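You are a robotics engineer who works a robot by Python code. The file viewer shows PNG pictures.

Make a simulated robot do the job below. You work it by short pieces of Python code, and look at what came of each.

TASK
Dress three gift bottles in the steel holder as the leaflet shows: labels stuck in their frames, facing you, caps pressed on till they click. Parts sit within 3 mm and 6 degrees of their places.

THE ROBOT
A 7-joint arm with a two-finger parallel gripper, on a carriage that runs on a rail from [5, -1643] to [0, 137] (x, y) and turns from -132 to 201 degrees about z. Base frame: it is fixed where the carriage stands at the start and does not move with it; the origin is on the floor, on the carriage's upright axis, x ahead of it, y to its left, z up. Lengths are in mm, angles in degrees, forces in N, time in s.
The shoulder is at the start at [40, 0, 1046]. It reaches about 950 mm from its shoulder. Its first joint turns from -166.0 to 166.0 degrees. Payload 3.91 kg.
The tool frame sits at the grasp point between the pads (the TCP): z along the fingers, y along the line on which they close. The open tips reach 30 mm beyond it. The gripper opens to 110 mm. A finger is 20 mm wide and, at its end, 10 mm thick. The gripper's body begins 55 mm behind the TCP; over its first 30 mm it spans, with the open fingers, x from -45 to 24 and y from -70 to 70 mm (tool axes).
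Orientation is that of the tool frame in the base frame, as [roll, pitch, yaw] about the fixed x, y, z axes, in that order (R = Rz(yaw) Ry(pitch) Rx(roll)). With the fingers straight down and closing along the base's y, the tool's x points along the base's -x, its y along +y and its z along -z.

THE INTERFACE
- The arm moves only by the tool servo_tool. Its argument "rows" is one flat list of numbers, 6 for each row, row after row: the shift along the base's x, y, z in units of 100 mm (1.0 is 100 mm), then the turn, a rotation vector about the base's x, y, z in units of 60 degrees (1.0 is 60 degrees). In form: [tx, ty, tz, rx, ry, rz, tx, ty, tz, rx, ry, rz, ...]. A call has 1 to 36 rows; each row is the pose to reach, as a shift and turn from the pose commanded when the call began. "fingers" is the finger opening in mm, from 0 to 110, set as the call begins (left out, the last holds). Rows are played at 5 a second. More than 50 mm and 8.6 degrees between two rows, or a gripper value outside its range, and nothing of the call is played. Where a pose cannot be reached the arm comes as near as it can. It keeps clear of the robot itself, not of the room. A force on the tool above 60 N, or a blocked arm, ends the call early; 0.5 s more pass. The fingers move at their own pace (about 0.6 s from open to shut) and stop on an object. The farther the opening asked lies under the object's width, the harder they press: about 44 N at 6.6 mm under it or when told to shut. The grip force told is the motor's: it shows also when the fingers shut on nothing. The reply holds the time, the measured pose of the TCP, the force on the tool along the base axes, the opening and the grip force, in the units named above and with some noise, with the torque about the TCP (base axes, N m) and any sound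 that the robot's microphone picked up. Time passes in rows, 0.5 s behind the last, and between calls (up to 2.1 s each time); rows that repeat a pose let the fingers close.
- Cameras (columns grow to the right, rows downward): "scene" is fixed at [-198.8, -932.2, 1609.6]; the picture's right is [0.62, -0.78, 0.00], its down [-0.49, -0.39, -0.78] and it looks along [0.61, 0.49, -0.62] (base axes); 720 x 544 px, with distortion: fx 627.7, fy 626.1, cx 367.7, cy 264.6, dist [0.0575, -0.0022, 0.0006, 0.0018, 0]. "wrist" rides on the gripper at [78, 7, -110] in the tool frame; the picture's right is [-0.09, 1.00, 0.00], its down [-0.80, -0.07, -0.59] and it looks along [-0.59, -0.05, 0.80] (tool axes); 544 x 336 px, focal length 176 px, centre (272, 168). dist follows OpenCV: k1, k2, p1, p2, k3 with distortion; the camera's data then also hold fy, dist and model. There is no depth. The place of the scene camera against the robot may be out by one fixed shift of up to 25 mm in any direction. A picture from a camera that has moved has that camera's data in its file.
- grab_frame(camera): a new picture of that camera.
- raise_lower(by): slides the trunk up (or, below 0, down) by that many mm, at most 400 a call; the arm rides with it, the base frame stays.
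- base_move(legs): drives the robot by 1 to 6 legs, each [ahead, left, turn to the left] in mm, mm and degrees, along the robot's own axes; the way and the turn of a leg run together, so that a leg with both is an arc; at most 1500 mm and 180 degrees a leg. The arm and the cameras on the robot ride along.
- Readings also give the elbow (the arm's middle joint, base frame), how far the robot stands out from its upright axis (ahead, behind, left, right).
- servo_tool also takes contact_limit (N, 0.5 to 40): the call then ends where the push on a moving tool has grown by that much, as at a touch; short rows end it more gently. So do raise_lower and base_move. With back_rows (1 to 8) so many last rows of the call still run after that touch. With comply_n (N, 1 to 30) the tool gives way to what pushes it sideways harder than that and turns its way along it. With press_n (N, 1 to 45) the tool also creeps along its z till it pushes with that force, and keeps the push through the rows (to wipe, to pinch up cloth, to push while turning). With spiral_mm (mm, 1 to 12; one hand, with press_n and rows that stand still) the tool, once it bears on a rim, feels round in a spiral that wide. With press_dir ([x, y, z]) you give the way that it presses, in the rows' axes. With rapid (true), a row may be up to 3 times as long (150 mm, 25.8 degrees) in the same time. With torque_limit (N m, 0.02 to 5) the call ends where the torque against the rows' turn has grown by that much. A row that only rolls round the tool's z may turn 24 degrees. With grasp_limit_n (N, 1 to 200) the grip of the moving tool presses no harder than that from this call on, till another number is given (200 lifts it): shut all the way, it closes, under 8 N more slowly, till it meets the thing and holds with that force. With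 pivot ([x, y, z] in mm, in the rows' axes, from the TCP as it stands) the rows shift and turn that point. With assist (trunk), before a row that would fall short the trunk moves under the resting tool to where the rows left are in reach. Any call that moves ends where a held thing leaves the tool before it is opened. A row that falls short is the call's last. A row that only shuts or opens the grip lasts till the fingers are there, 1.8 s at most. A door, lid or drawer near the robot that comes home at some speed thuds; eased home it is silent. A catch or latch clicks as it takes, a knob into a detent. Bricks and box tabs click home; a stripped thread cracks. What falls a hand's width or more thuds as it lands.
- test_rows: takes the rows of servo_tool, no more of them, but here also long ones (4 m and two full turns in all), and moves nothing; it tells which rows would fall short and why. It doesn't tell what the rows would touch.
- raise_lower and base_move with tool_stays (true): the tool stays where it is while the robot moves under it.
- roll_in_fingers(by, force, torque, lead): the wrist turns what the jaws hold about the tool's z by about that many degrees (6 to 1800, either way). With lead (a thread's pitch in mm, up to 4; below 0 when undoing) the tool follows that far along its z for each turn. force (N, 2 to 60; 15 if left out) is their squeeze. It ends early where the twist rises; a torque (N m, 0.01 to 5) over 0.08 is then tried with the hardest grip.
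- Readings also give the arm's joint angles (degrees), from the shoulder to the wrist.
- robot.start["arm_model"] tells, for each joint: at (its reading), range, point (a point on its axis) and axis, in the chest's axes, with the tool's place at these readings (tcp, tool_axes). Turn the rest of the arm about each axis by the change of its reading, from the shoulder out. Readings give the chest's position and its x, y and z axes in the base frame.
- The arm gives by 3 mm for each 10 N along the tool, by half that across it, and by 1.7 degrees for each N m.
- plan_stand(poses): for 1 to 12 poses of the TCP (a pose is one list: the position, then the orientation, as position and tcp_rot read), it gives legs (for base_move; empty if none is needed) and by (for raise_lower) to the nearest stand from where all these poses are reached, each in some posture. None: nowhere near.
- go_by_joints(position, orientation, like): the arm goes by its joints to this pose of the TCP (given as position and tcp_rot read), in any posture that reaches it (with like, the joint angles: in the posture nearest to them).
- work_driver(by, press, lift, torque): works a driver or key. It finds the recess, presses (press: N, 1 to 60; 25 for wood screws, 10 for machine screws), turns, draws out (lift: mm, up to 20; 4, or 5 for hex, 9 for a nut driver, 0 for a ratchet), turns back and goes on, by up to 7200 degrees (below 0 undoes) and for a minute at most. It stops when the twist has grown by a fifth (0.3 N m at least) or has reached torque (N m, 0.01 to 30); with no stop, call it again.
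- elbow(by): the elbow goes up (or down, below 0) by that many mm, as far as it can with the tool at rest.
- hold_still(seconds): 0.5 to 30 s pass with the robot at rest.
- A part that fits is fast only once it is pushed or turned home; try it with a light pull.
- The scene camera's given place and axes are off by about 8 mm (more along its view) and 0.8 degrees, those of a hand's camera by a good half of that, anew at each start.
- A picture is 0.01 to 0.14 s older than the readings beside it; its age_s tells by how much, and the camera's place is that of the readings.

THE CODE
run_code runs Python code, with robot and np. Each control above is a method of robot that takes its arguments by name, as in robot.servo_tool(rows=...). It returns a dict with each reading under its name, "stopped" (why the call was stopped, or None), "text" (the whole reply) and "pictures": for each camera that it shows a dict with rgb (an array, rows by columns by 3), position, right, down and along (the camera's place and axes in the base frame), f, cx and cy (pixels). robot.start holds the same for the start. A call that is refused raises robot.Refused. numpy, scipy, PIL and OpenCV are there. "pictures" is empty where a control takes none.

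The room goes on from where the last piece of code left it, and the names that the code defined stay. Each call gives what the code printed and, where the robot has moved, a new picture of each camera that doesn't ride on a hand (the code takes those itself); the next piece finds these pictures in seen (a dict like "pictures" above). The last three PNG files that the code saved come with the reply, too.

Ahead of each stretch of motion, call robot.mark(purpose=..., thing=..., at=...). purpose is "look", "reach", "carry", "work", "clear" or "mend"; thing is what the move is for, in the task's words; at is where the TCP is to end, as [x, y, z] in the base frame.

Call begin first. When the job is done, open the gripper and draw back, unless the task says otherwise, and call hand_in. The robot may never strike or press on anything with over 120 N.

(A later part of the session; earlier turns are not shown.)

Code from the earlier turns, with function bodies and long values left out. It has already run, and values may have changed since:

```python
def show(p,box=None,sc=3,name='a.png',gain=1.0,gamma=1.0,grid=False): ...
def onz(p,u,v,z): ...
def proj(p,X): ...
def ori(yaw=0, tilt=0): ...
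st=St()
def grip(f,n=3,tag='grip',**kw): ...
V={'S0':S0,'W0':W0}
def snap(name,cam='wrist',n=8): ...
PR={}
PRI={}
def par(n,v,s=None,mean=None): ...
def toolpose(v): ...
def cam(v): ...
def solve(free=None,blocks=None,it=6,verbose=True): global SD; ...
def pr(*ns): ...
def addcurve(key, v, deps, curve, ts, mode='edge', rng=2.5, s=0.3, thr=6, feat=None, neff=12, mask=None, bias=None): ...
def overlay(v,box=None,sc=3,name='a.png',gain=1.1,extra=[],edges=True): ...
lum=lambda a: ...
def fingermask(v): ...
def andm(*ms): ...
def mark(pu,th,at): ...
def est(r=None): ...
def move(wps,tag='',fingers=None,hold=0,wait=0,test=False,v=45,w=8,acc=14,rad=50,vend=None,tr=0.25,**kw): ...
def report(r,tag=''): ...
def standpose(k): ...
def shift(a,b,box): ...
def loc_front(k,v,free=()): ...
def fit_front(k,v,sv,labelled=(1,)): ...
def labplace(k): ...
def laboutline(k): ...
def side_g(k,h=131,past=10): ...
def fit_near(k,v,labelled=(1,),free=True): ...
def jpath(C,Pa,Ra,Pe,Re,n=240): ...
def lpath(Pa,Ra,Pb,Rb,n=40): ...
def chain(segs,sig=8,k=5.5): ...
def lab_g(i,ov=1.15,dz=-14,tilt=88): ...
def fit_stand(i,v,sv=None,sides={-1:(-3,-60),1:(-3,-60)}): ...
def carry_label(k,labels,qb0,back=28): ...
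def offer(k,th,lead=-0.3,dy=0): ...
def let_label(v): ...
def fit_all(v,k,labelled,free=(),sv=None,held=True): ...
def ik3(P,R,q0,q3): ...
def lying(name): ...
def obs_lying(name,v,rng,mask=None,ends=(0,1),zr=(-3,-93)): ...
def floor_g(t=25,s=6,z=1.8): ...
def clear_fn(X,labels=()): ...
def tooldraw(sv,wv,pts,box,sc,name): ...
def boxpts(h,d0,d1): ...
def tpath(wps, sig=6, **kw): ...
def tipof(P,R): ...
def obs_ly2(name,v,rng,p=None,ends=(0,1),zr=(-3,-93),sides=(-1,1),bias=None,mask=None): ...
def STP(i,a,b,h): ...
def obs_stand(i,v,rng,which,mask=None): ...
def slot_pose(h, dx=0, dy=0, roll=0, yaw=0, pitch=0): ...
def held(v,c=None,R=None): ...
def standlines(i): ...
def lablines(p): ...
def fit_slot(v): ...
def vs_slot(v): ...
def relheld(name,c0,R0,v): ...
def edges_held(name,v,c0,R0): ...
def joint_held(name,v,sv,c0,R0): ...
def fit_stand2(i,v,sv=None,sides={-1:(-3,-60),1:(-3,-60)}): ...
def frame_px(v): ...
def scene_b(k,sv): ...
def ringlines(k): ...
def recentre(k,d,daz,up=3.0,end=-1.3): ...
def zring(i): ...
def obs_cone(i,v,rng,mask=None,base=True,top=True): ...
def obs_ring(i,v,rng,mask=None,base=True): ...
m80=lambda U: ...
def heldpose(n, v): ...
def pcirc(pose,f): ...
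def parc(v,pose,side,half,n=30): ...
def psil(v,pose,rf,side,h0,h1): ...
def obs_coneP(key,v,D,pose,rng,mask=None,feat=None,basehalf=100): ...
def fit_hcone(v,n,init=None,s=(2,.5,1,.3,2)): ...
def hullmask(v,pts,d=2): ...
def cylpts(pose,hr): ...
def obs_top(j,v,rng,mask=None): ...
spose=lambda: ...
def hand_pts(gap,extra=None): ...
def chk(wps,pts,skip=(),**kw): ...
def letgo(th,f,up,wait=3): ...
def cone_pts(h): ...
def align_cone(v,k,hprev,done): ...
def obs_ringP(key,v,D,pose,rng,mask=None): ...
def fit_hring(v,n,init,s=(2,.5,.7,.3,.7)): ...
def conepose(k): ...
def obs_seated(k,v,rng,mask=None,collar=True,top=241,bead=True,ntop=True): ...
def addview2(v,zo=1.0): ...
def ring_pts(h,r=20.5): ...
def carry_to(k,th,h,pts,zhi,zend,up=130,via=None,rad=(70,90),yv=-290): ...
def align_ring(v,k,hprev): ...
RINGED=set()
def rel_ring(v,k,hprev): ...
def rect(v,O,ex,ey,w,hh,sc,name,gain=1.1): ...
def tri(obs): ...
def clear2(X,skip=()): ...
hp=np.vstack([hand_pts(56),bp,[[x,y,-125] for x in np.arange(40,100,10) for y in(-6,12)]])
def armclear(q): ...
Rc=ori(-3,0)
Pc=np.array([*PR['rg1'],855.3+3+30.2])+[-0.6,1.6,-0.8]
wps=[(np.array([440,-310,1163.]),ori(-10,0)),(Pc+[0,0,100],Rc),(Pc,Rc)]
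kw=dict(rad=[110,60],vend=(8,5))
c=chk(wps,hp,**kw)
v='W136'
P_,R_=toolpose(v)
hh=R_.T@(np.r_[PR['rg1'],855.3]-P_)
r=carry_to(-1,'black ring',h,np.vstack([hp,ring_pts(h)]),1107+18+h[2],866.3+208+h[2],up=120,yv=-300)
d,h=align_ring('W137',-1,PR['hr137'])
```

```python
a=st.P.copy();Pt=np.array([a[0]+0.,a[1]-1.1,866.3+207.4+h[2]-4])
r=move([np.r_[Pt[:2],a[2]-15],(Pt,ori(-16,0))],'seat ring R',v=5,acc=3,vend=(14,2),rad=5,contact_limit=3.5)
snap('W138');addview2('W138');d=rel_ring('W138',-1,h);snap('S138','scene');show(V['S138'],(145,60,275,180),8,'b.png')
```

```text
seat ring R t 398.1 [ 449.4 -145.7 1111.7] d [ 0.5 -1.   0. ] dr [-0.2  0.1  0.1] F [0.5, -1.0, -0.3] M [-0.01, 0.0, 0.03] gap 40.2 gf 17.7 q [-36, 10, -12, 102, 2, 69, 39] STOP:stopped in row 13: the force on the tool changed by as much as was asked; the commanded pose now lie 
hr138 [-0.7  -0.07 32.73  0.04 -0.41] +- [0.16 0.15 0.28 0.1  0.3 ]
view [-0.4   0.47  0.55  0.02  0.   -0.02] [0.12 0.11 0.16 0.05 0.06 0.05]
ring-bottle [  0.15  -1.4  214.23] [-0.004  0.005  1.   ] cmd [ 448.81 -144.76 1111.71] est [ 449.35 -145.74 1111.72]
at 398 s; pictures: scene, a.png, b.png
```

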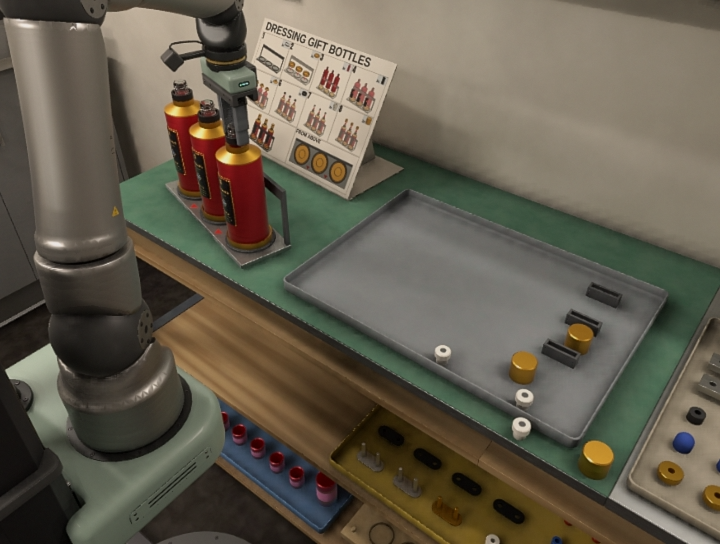

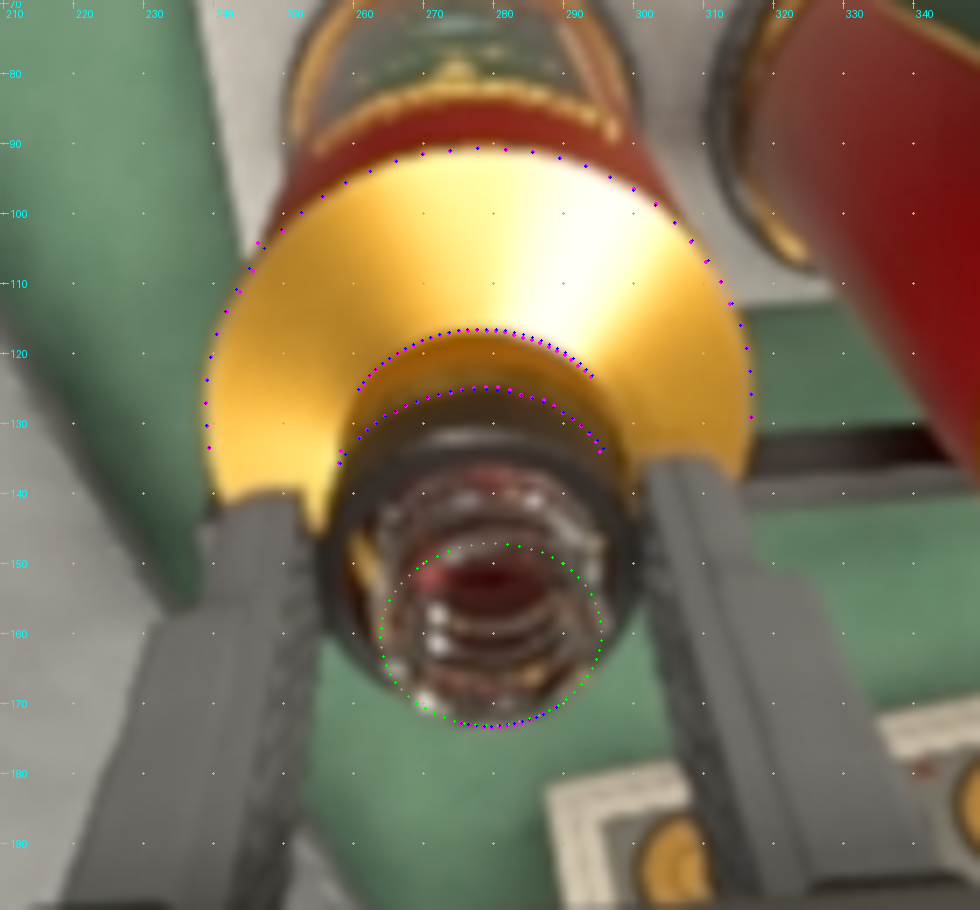

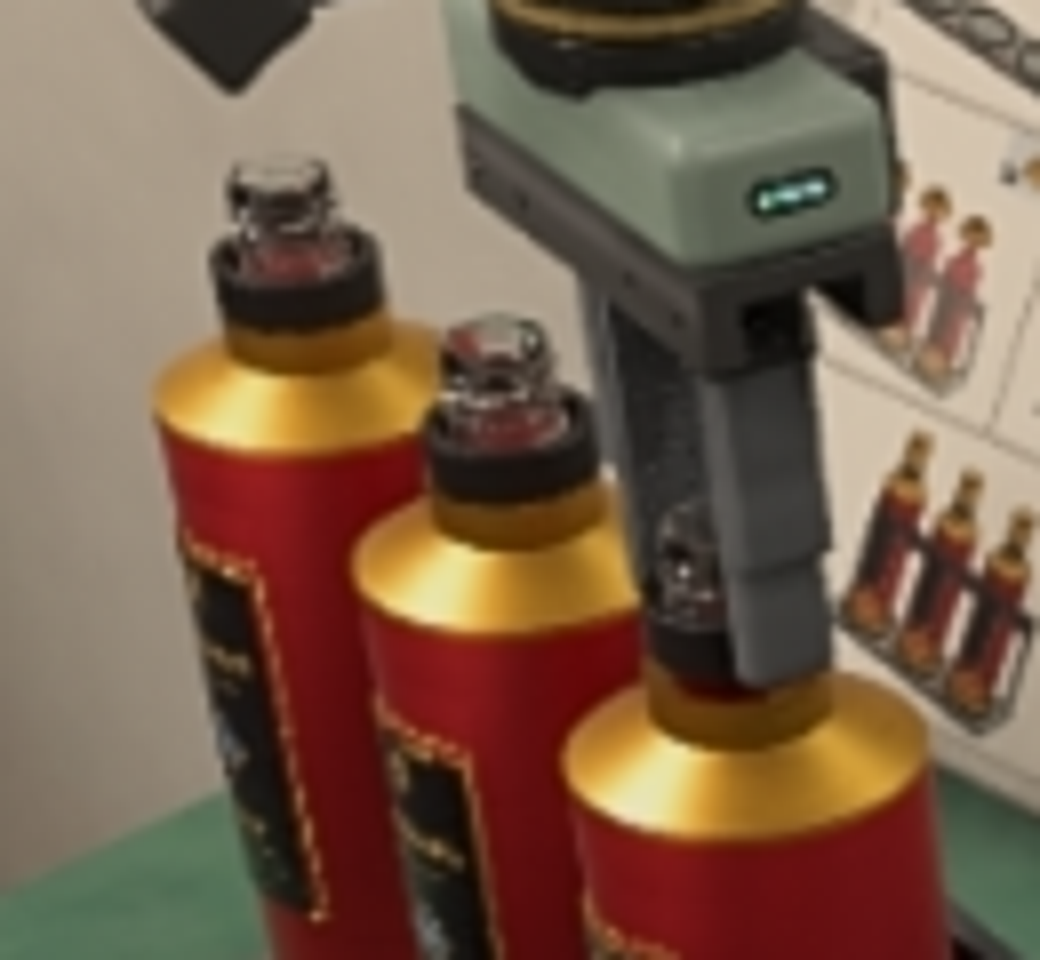

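```python
print(st.last['time_s'],st.P.round(1),st.last['finger_gap'])
assert abs(st.P[2]-1111.7)<0.5 and st.last['time_s']<399
a=st.P.copy()
r=move([a+[-.1,1.15,.4],(a+[-.1,1.15,-10],ori(-16,0))],'seat ring R',v=2,acc=1.5,rad=.6,contact_limit=3.5)
snap('W139');addview2('W139');d=rel_ring('W139',-1,PR['hr138']);snap('S139','scene');show(V['S139'],(145,60,275,180),8,'b.png')
```

```text
398.1 [ 448.8 -144.8 1111.7] 40.2
seat ring R t 399.2 [ 449.3 -144.4 1111.8] d [0.5 0.1 0.2] dr [-0.2  0.1  0.1] F [-0.1, 1.1, 0.0] M [0.03, -0.01, 0.0] gap 40.2 gf 16.5 q [-36, 10, -12, 102, 2, 69, 39] STOP:stopped in row 3: the force on the tool changed by as much as was asked; the commanded pose now lies 
hr139 [-0.77 -0.05 32.7   0.04 -0.4 ] +- [0.16 0.16 0.28 0.1  0.3 ]
view [-0.29  0.48  0.3   0.02  0.   -0.03] [0.12 0.11 0.16 0.05 0.06 0.05]
ring-bottle [  0.24  -0.03 214.04] [-0.004  0.005  1.   ] cmd [ 448.79 -144.5  1111.57] est [ 449.26 -144.37 1111.75]
at 399 s; pictures: scene, a.png, b.png
```

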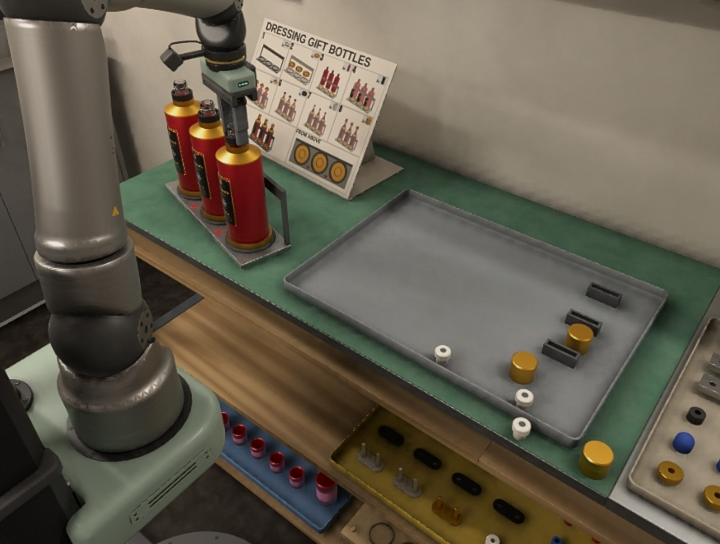

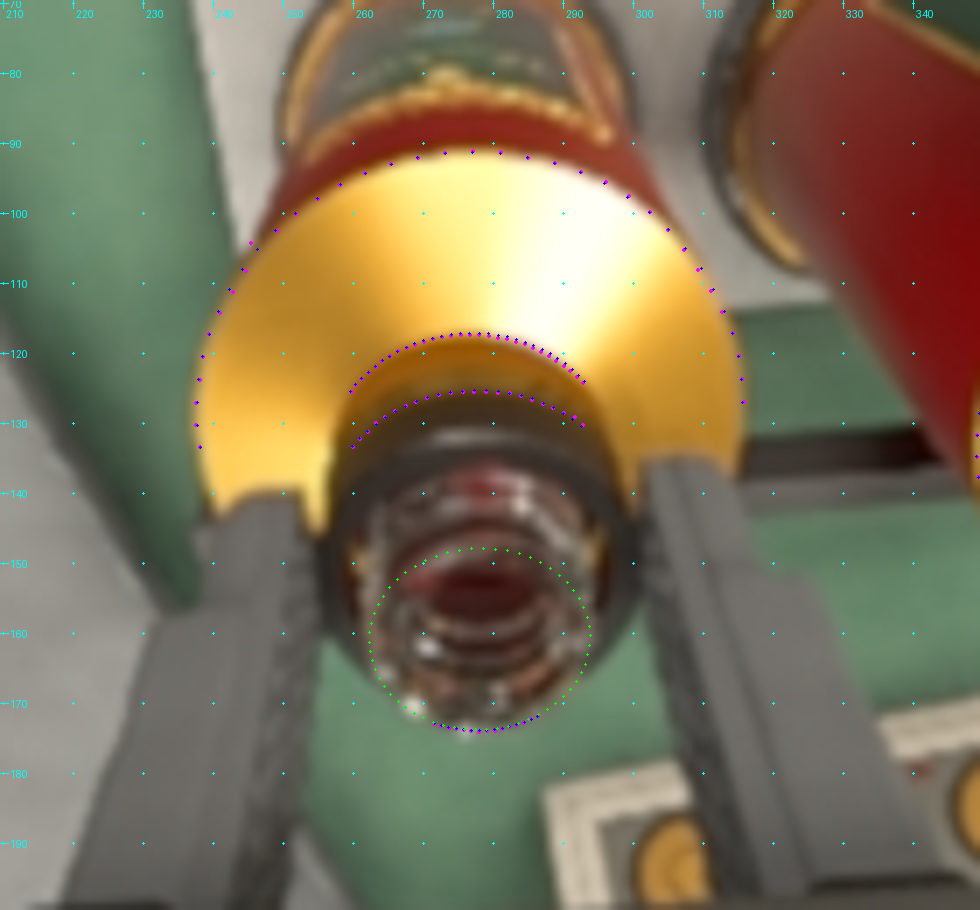

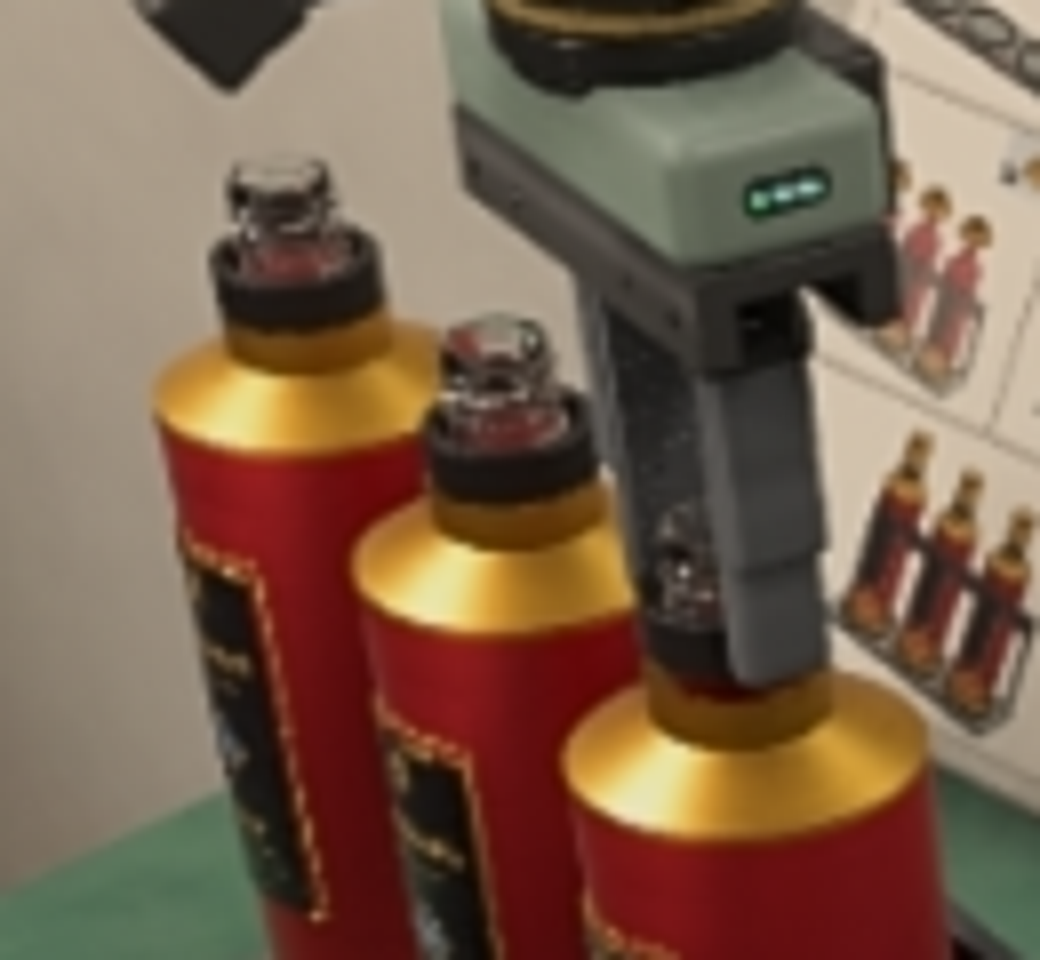

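```python
st.P=np.array([448.7,-143.8,1111.6]);a=st.P.copy()
s=np.array([-.5,.3,0])
Ps=[a+s+[0,0,.6]]*2+[a+s+[0,0,-z] for z in(1,3,5,7,9,10)]
rows=np.c_[(np.array(Ps)-a)/100,np.zeros((len(Ps),3))]
r=robot.servo_tool(rows=rows.ravel().tolist(),contact_limit=3.5)
st.P=np.r_[(a+s)[:2],est(r)[2]];report(r,'seat ring R')
snap('W140');addview2('W140');d=rel_ring('W140',-1,PR['hr139']);snap('S140','scene');show(V['S140'],(145,60,275,180),8,'b.png')
```

```text
seat ring R t 401.2 [ 448.7 -143.6 1106.7] d [ 0.5 -0.1  0. ] dr [-0.2  0.1  0.1] F [0.4, 0.7, 0.8] M [-0.01, 0.0, 0.02] gap 40.2 gf 16.8 q [-36, 10, -12, 102, 2, 68, 39] STOP:stopped in row 7: the force on the tool changed by as much as was asked; the commanded pose now lies 
hr140 [-0.82 -0.   32.67  0.04 -0.38] +- [0.16 0.16 0.28 0.1  0.3 ]
view [-0.93 -0.01  0.2   0.01  0.01 -0.04] [0.12 0.1  0.17 0.05 0.06 0.05]
ring-bottle [ -0.9    0.24 208.93] [-0.003  0.005  1.   ] cmd [ 448.2  -143.5  1106.72] est [ 448.7  -143.64 1106.72]
at 401 s; pictures: scene, a.png, b.png
```

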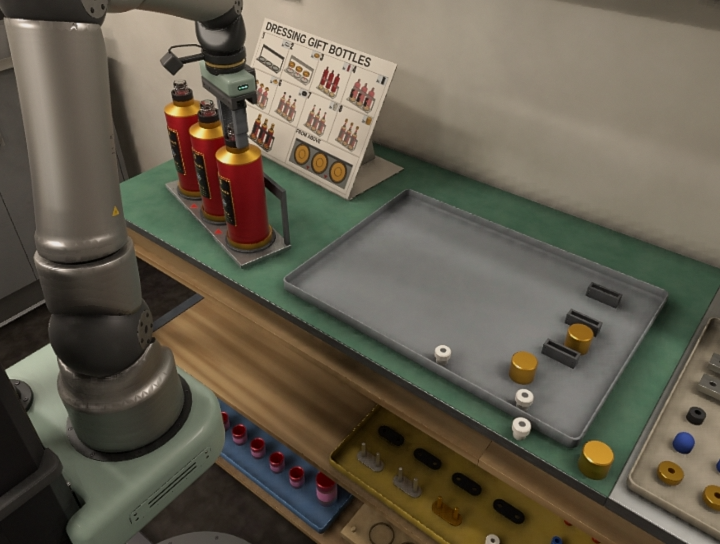

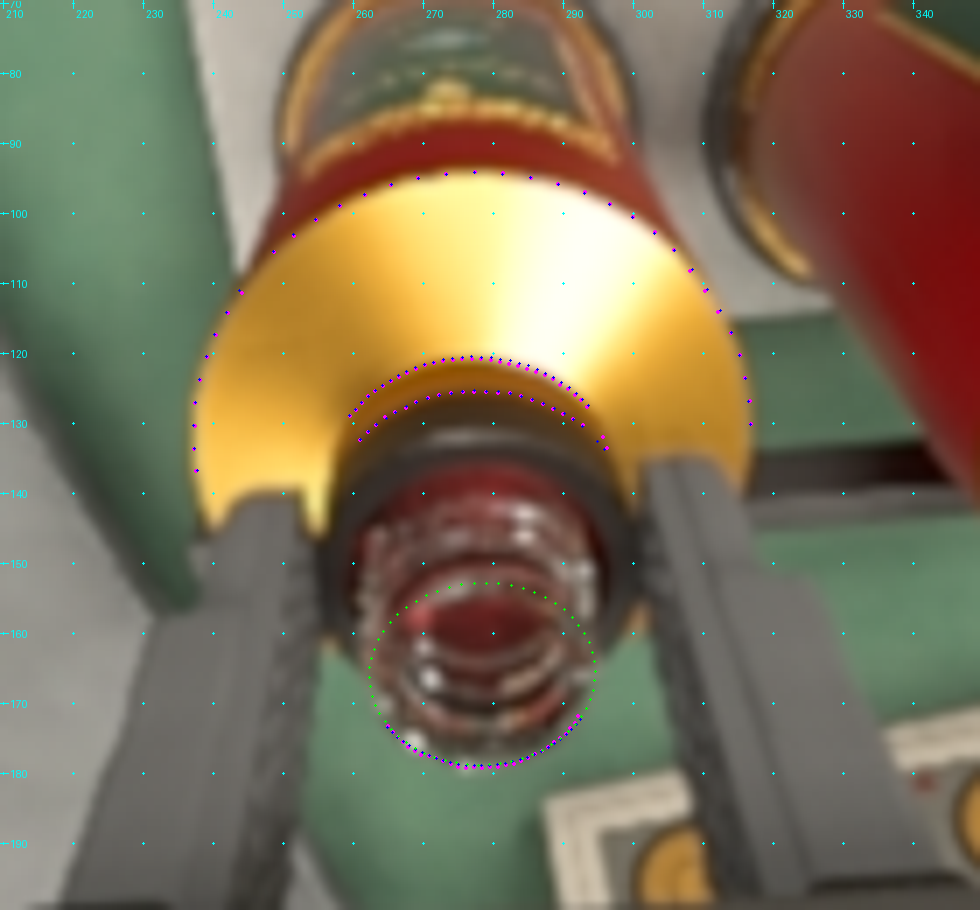

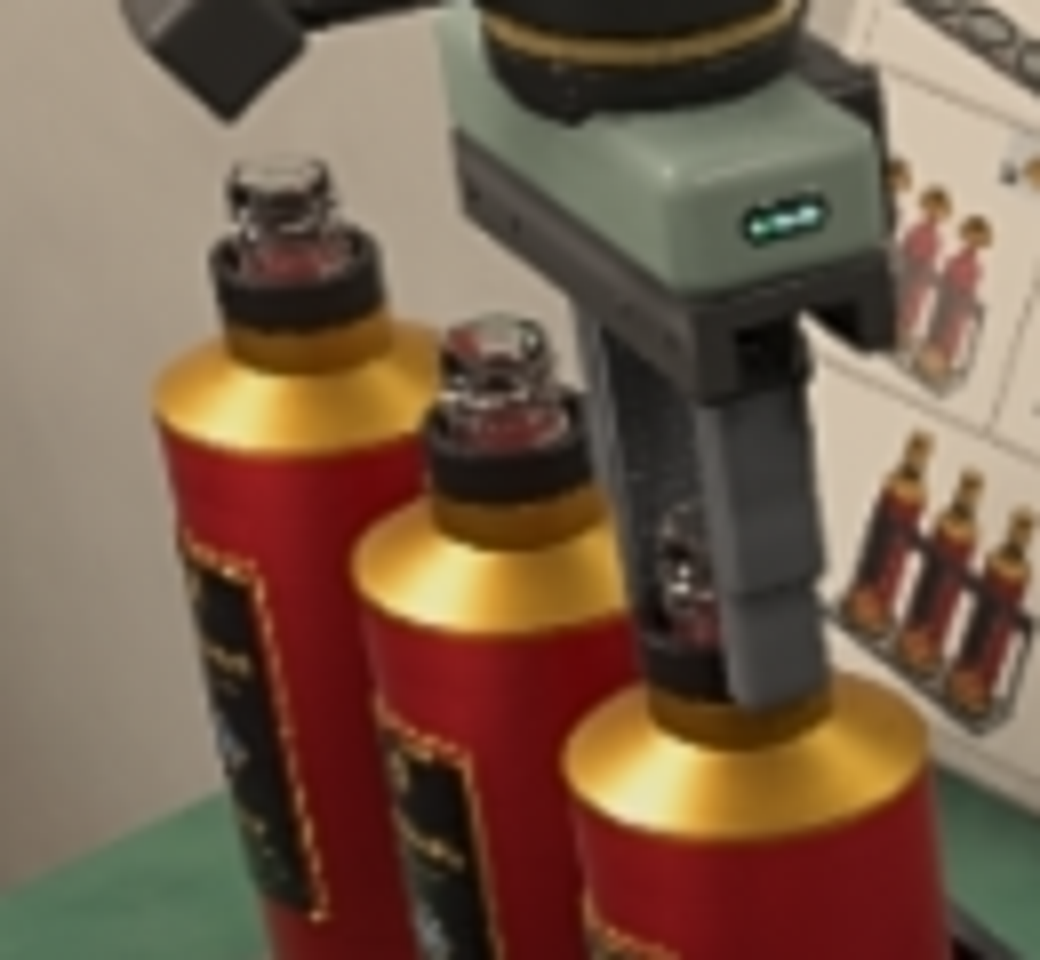

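```python
RINGED.add(-1)
print('p0',tri([('W110',(33.8,137.4)),('W120',(198,45)),('S134',(443.3,351.8))]))
print('p1',tri([('W120',(40.2,124.5)),('S134',(524.4,394.5)),('W84',(276,63.3))]))
print('p2',tri([('S134',(521.7,423.4)),('W84',(260.5,34))]))
par('pod',[26,13,14,9,5],[3,2,3,2,1])   # top h, head r, head lower h, plug r, dot r
for i,xy in enumerate([(413.6,-618.3),(415,-758),(366.5,-778.5)]): par('po%d'%i,xy,[5,5])
def popose(i): return lambda:(np.r_[PR['po%d'%i],PR['ztab'][0] if i==2 else PR['ztray'][0]],np.eye(3))
def obs_poP(key,v,D,pose,rng,mask=None,side=True,plug=True,base=True):
    m=andm(fingermask(v),mask,lambda U:U[:,0]>-1);G=lambda:PR['pod'];D=D+['pod'];sfx='_'+V[v]['cam']
    addcurve(key+'dot',v,D,pcirc(pose,lambda:(G()[0],G()[4])),np.linspace(0,6.2,30),'edge',rng,feat=lum,mask=m,neff=8,bias='b_pd'+sfx)
    addcurve(key+'topf',v,D,pcirc(pose,lambda:(G()[0]-.5,G()[1]-.3)),parc(v,pose,'far',70),'edge',rng,feat=lum,mask=m,neff=6,bias='b_pw'+sfx)
    if side:
        addcurve(key+'low',v,D,pcirc(pose,lambda:(G()[2],G()[1])),parc(v,pose,'near',40),'edge',rng,feat=lum,mask=m,neff=4,thr=3)
        for s in(-1,1): addcurve(key+'hs%d'%s,v,D,psil(v,pose,lambda:G()[1],s,16,23),np.linspace(0,1,8),'edge',rng,mask=m,neff=3,thr=3)
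    if plug:
        for s in(-1,1): addcurve(key+'ps%d'%s,v,D,psil(v,pose,lambda:G()[3],s,2,8),np.linspace(0,1,8),'edge',rng,mask=m,neff=3,thr=3)
        if base: addcurve(key+'pb',v,D,pcirc(pose,lambda:(0.5,G()[3]-.5)),parc(v,pose,'near',60),'edge',rng,feat=lum,mask=m,neff=4,thr=2)
pv=[('W110',0,1,1),('W120',0,0,0),('W120',1,1,1),('W136',0,1,1),('S134',0,1,0),('S134',1,1,0),('S134',2,1,1),('W84',0,0,0),('W84',1,0,0),('W84',2,0,0)]
for rng in(3.5,2,1.3):
    for v,i,sd,pl in pv: obs_poP('po%d'%i,v,['po%d'%i,'ztray','ztab'],popose(i),rng,side=sd,plug=pl)
    solve(free=['po0','po1','po2','pod','b_pd_wrist','b_pw_wrist','b_pd_scene','b_pw_scene','v_W136'],verbose=False)
pr('po0','po1','po2','pod')
overlay('W120',(10,90,100,150),11,'a.png');overlay('W136',(80,150,145,200),13,'b.png');overlay('S134',(500,380,545,448),13,'c.png')
```

```text
p0 [ 413.07744827 -620.21283227  880.11666439]
p1 [ 412.27825328 -759.25774676  882.66399807]
p2 [ 366.70117839 -778.40883485  878.05834074]
po0 [ 413.91 -618.64] +- [0.05 0.06]
po1 [ 412.78 -759.66] +- [0.09 0.09]
po2 [ 366.36 -778.74] +- [0.12 0.09]
pod [26.72 12.31 15.37  8.8   4.54] +- [0.07 0.06 0.12 0.06 0.11]
at 401 s; pictures: a.png, b.png, c.png
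```

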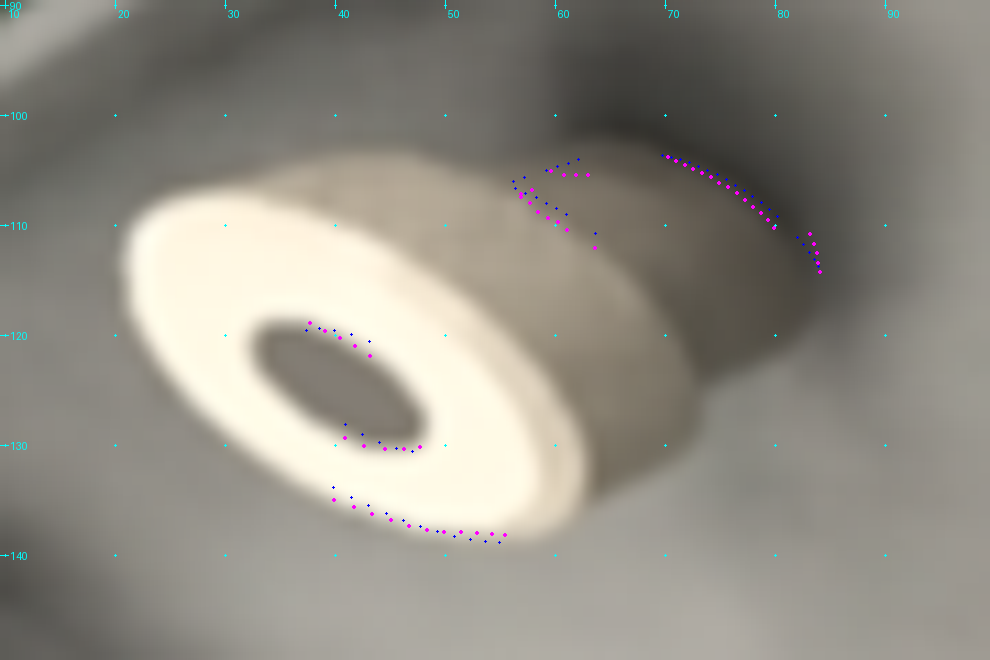

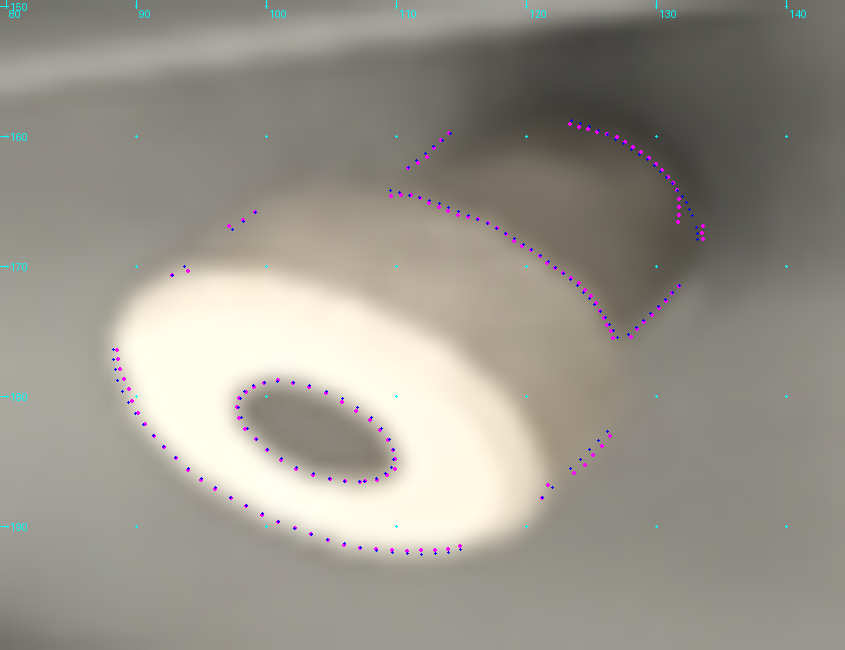

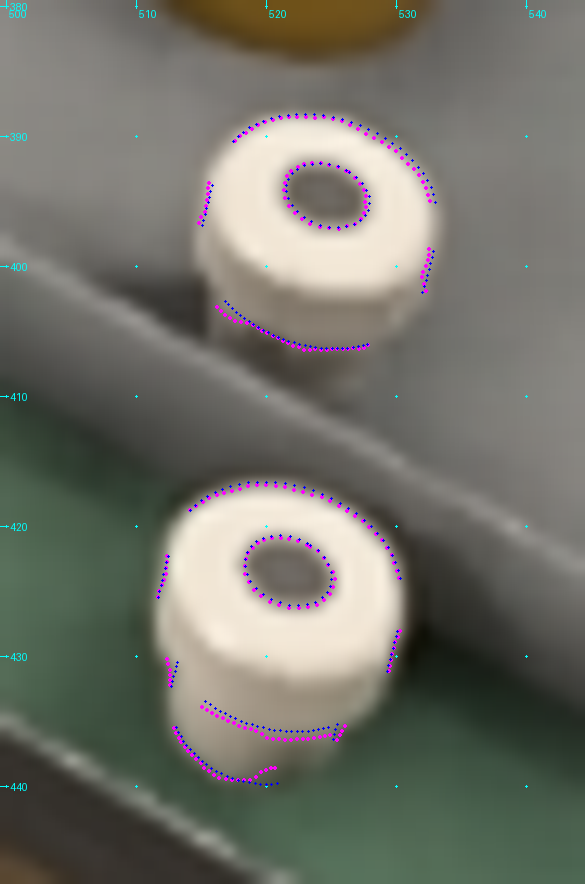

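```python
letgo('black ring',54,52)
snap('W141');addview2('W141')
def reach(th,Pc,Rc,f,via,rad=(120,60),above=90):
    wps=[(np.array(via,float),ori(-12,0)),(Pc+[0,0,above],Rc),(Pc,Rc)];kw=dict(rad=list(rad),vend=(8,5))
    c=chk(wps,hp,**kw);assert c>15
    mark('reach',th,Pc);r=move(wps,'at '+th,fingers=f,**kw);assert not r['stopped'];return r
def look_po(v,i):
    snap(v);addview2(v)
    for rng in(3.5,1.8):
        obs_poP('po%d'%i,v,['po%d'%i,'ztray','ztab'],popose(i),rng,side=1,plug=0);solve(free=['v_'+v],verbose=False)
    print((PR['v_'+v]-PRI['v_'+v][0]).round(2));P_,R_=toolpose(v);hh=R_.T@(popose(i)()[0]-P_);print('pourer in tool',hh.round(2))
    overlay(v,(230,105,330,190),9,'a.png');return hh
Rc=ori(-8,0);Pc=popose(0)()[0]+[0,0,17.5+30.2]+[0.2,0.9,-0.8]
r=reach('white pourer',Pc,Rc,42,(438,-320,1160))
hh=look_po('W142',0);show(V['W141'],(200,55,460,180),5,'b.png')
```

```text
clear t 403.3 [ 447.6 -142.7 1158. ] d [-0.6  0.8 -0.7] dr [-0.2  0.1  0.1] F [-0.6, 0.0, -0.2] M [0.01, 0.03, -0.02] gap 54.1 gf 0.0 q [-36, 8, -12, 96, 2, 76, 40]  
18 rows {'b-1': (np.float64(21.0), [447.0, -158.0, 1159.0]), 'b0': (np.float64(59.0), [448.0, -143.0, 1159.0]), 'b1': (np.float64(165.0), [448.0, -143.0, 1159.0]), 'rail': (np.float64(137.0), [440.0, -276.0, 1153.0]), 'leaf': (np.float64(279.0), [421.0, -527.0, 1043.0])}
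at white pourer t 407.3 [ 415.1 -618.1  901.1] d [ 1.  -0.3 -1.2] dr [0.  0.3 0. ] F [0.6, 0.1, -0.2] M [-0.04, 0.01, 0.0] gap 42.3 gf 0.0 q [13, 31, -29, 113, 22, 42, -48]  
[ 0.07  0.41 -0.04  0.   -0.   -0.  ]
pourer in tool [ 0.87  0.16 46.68]
at 407 s; pictures: scene, a.png, b.png
```

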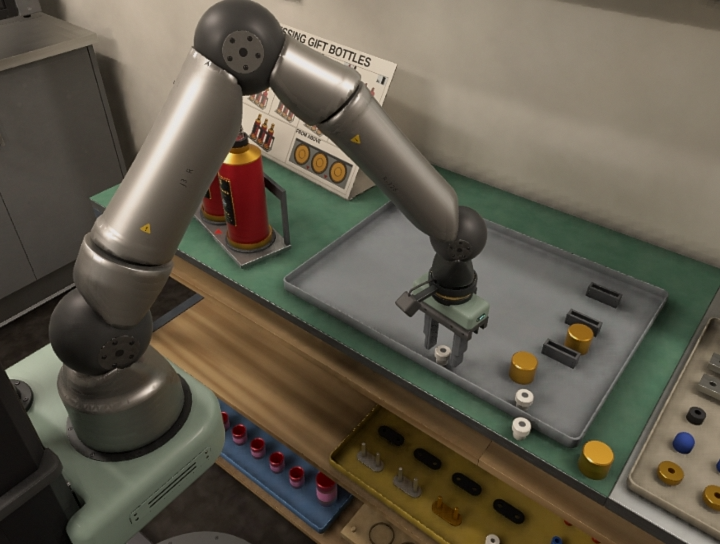

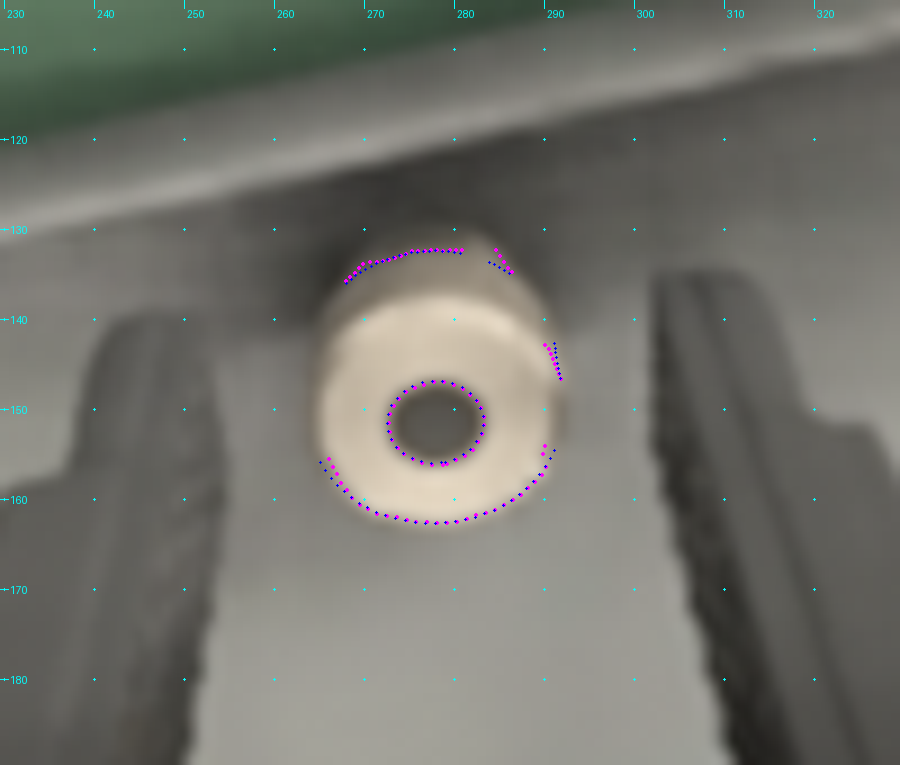

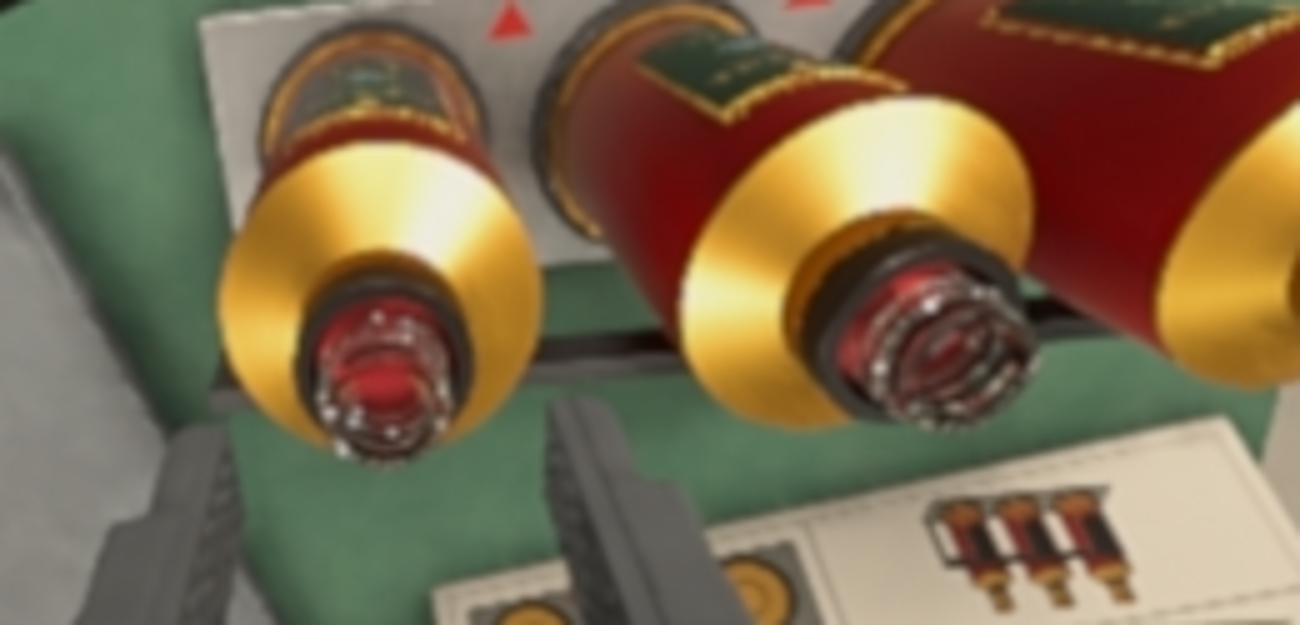

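```python
def fit_hpo(v,n,init,s=(2,.5,.4,.2,.4),plug=0):
    par(n,init,s)
    for rng in(2.5,1.5):
        obs_poP(n,v,[n],lambda:heldpose(n,v),rng,side=1,plug=plug);solve(free=[n],verbose=False)
    pr(n)
def carry2(k,th,h,rad_,ztop,zend,aim,up=100,yv=-330,gapz=5,over=24):
    # ends gapz above the bottle's top, coming down onto it
    c=standpose(k)()[0];Rp=ori(-16,0);Pe=np.array([c[0]+aim[0],c[1]+aim[1],ztop+gapz+h[2]])-(Rp@h[:3])*[1,1,0]
    a=st.P.copy();zhi=ztop+over+h[2];via=a+(Pe-a)*np.clip((yv-a[1])/(Pe[1]-a[1]),.12,.8);via[2]=zhi+6
    wps=[a+[0,0,up],(via,Rp),(np.r_[Pe[:2],zhi],Rp),(Pe,Rp)];kw=dict(rad=[60,100,14],vend=(10,5))
    pts=np.vstack([hp,ring_pts(h,rad_)]);cl=chk(wps,pts,skip=(k,),**kw);assert cl>15
    mark('carry',th,[Pe[0],Pe[1],zend]);r=move(wps,'over %d'%k,**kw);assert not r['stopped'];return r
def view_fit(v,k,hm,tops={}):
    for rng in(3,1.5):
        for j in(1,0,-1):
            if abs(j-k)<2: obs_seated(j,v,rng,hm,bead=False,collar=True,ntop=False,top=tops.get(j,241))
        solve(free=['v_'+v],verbose=False)
    print('view',(PR['v_'+v]-PRI['v_'+v][0]).round(2),SD['v_'+v].round(2))
def align_po(v,k,hprev,s=(.5,.3,.3,.2,.3)):
    snap(v);addview2(v);n='hp'+v[1:];fit_hpo(v,n,hprev,s=s)
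    hm=hullmask(v,cylpts(lambda:heldpose(n,v),[(0,9),(15,12.6),(27,12.6)]));view_fit(v,k,hm)
    Ck,Rk=heldpose(n,v);c=standpose(k)()[0];print('plug-bottle',(Ck-c).round(2),Rk[:,2].round(3),'cmd',st.P.round(2),'est',est().round(2))
    overlay(v,(225,65,335,180),8,'a.png',extra=cylpts(standpose(k),[(239.5,12.6)]))
    sv='S'+v[1:];snap(sv,'scene');u=proj(cam(sv),c+[0,0,240])[0].round().astype(int)
    overlay(sv,(u[0]-30,u[1]-35,u[0]+30,u[1]+30),14,'b.png',extra=cylpts(standpose(k),[(239.5,12.6)])+cylpts(lambda:(Ck,Rk),[(0,8.8)]))
    return Ck-c,PR[n]
r=grip(0,5,grasp_limit_n=20);assert 22<r['finger_gap']<27
snap('W143');addview2('W143');fit_hpo('W143','hp143',[hh[0],0,hh[2],0,0]);h=PR['hp143']
r=carry2(1,'white pourer',h,9,1106,866.3+224.5+h[2],aim=(-0.4,1.3))
d,h=align_po('W144',1,h)
```

```text
grip t 409.5 [ 415.3 -618.   901.1] d [ 1.  -0.1 -0.9] dr [0.  0.2 0. ] F [-0.8, 0.0, 0.3] M [0.01, 0.01, 0.01] gap 23.7 gf 17.4 q [13, 31, -29, 113, 22, 42, -48]  ['mean force: [0.07, 0.16, -0.08]']
hp143 [ 0.97 -0.02 46.47  0.    0.05] +- [0.28 0.15 0.36 0.2  0.38]
24 rows {'b-1': (np.float64(26.0), [481.0, -147.0, 1180.0]), 'b0': (np.float64(24.0), [499.0, -15.0, 1178.0]), 'rail': (np.float64(128.0), [512.0, 77.0, 1157.0]), 'leaf': (np.float64(281.0), [427.0, -525.0, 1060.0])}
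over 1 t 414.6 [ 512.2   76.5 1158.3] d [-0.1 -0.8  0.8] dr [ 0.1 -0.2  0.1] F [-0.2, 0.0, -0.3] M [-0.01, -0.02, -0.03] gap 23.7 gf 17.3 q [-46, 39, -9, 51, 6, 91, 54]  
hp144 [ 1.05  0.04 46.52 -0.    0.14] +- [0.21 0.14 0.27 0.19 0.29]
view [-0.57  0.37  0.04  0.01  0.   -0.05] [0.16 0.17 0.28 0.06 0.06 0.06]
plug-bottle [ -1.13  -0.19 246.52] [-0.002 -0.003  1.   ] cmd [ 512.33   77.03 1157.68] est [ 512.25   76.46 1158.32]
at 415 s; pictures: scene, a.png, b.png
```

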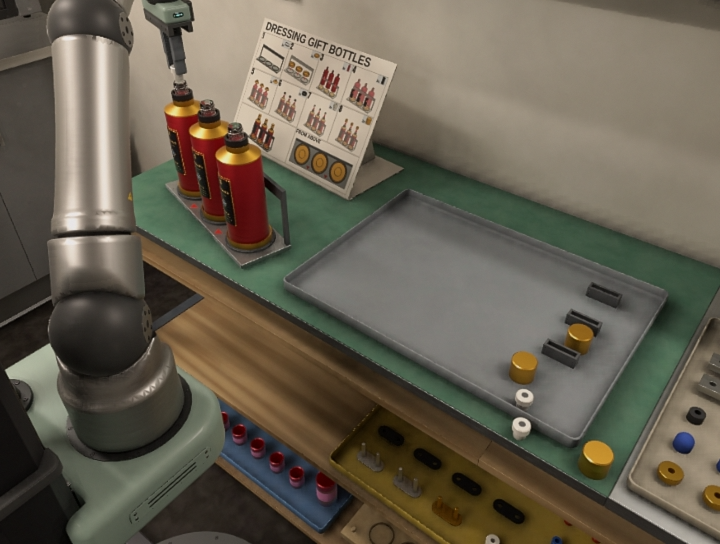

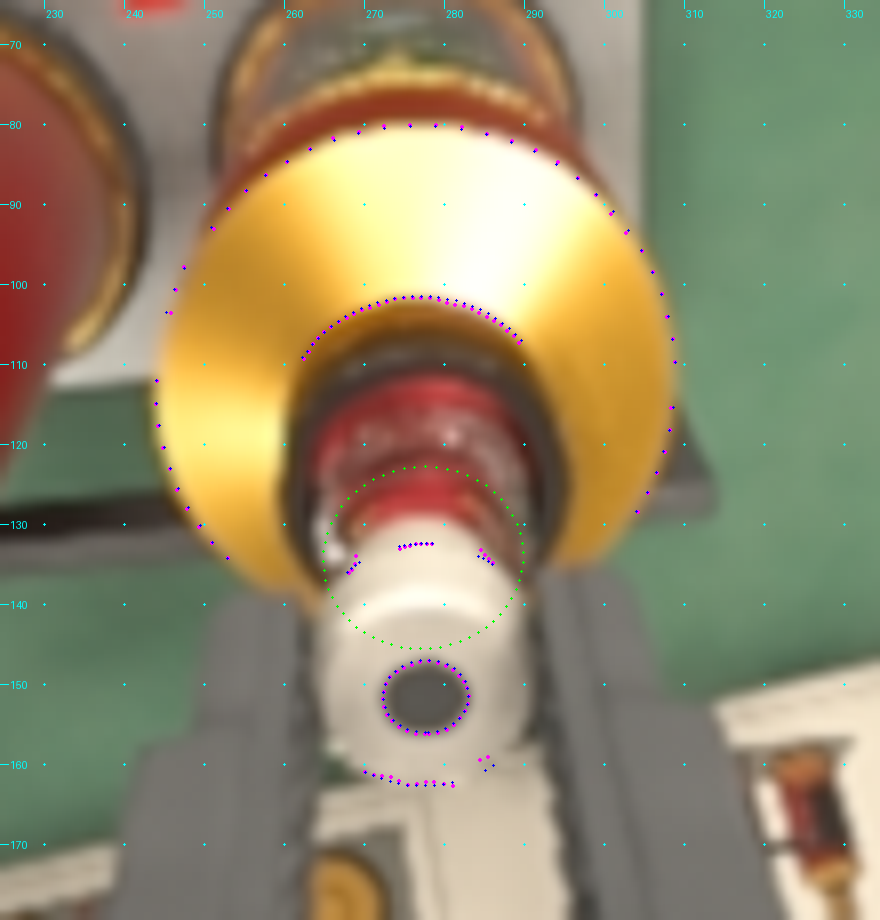

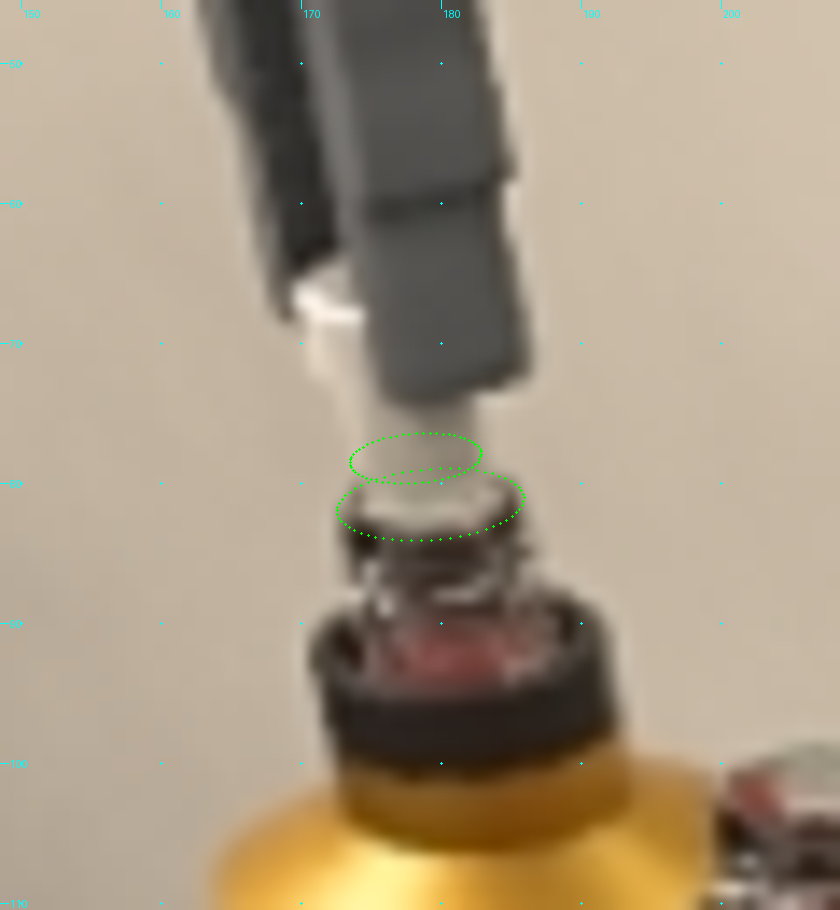

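```python
def insert(tag,s,depth,lim=3.5,v=4.5,slow=8):
    a=st.P.copy();s=np.r_[s,0];zs=[1.0,2.5]
    while zs[-1]<depth: zs.append(min(depth,zs[-1]+(v if zs[-1]<depth-slow else 2)))
    Ps=[a+s-[0,0,z] for z in zs];rows=np.c_[(np.array(Ps)-a)/100,np.zeros((len(Ps),3))]
    r=robot.servo_tool(rows=rows.ravel().tolist(),contact_limit=lim)
    st.P=np.r_[(a+s)[:2],est(r)[2]] if r['stopped'] else Ps[-1];report(r,tag);print('sank',round(a[2]-st.P[2],1));return r
r=insert('pourer L',[0.9,0.4],26,v=3)
d,h=align_po('W145',1,h,s=(.3,.2,.3,.1,.3))
```

```text
pourer L t 417.1 [ 512.7   76.9 1137.9] d [-0.5 -0.5  0. ] dr [ 0.1 -0.2  0.1] F [1.1, 1.0, -0.3] M [0.01, 0.01, 0.0] gap 23.7 gf 17.7 q [-46, 38, -9, 54, 6, 87, 54] STOP:stopped in row 10: the force on the tool changed by as much as was asked; the commanded pose now lie 
sank 19.8
hp145 [ 1.06 -0.04 46.39 -0.    0.18] +- [0.18 0.11 0.25 0.1  0.28]
view [-0.2   0.08  0.2   0.01  0.   -0.05] [0.14 0.15 0.26 0.06 0.06 0.06]
plug-bottle [ -0.34  -0.08 226.39] [-0.001 -0.004  1.   ] cmd [ 513.23   77.43 1137.89] est [ 512.7    76.93 1137.89]
at 417 s; pictures: scene, a.png, b.png
```

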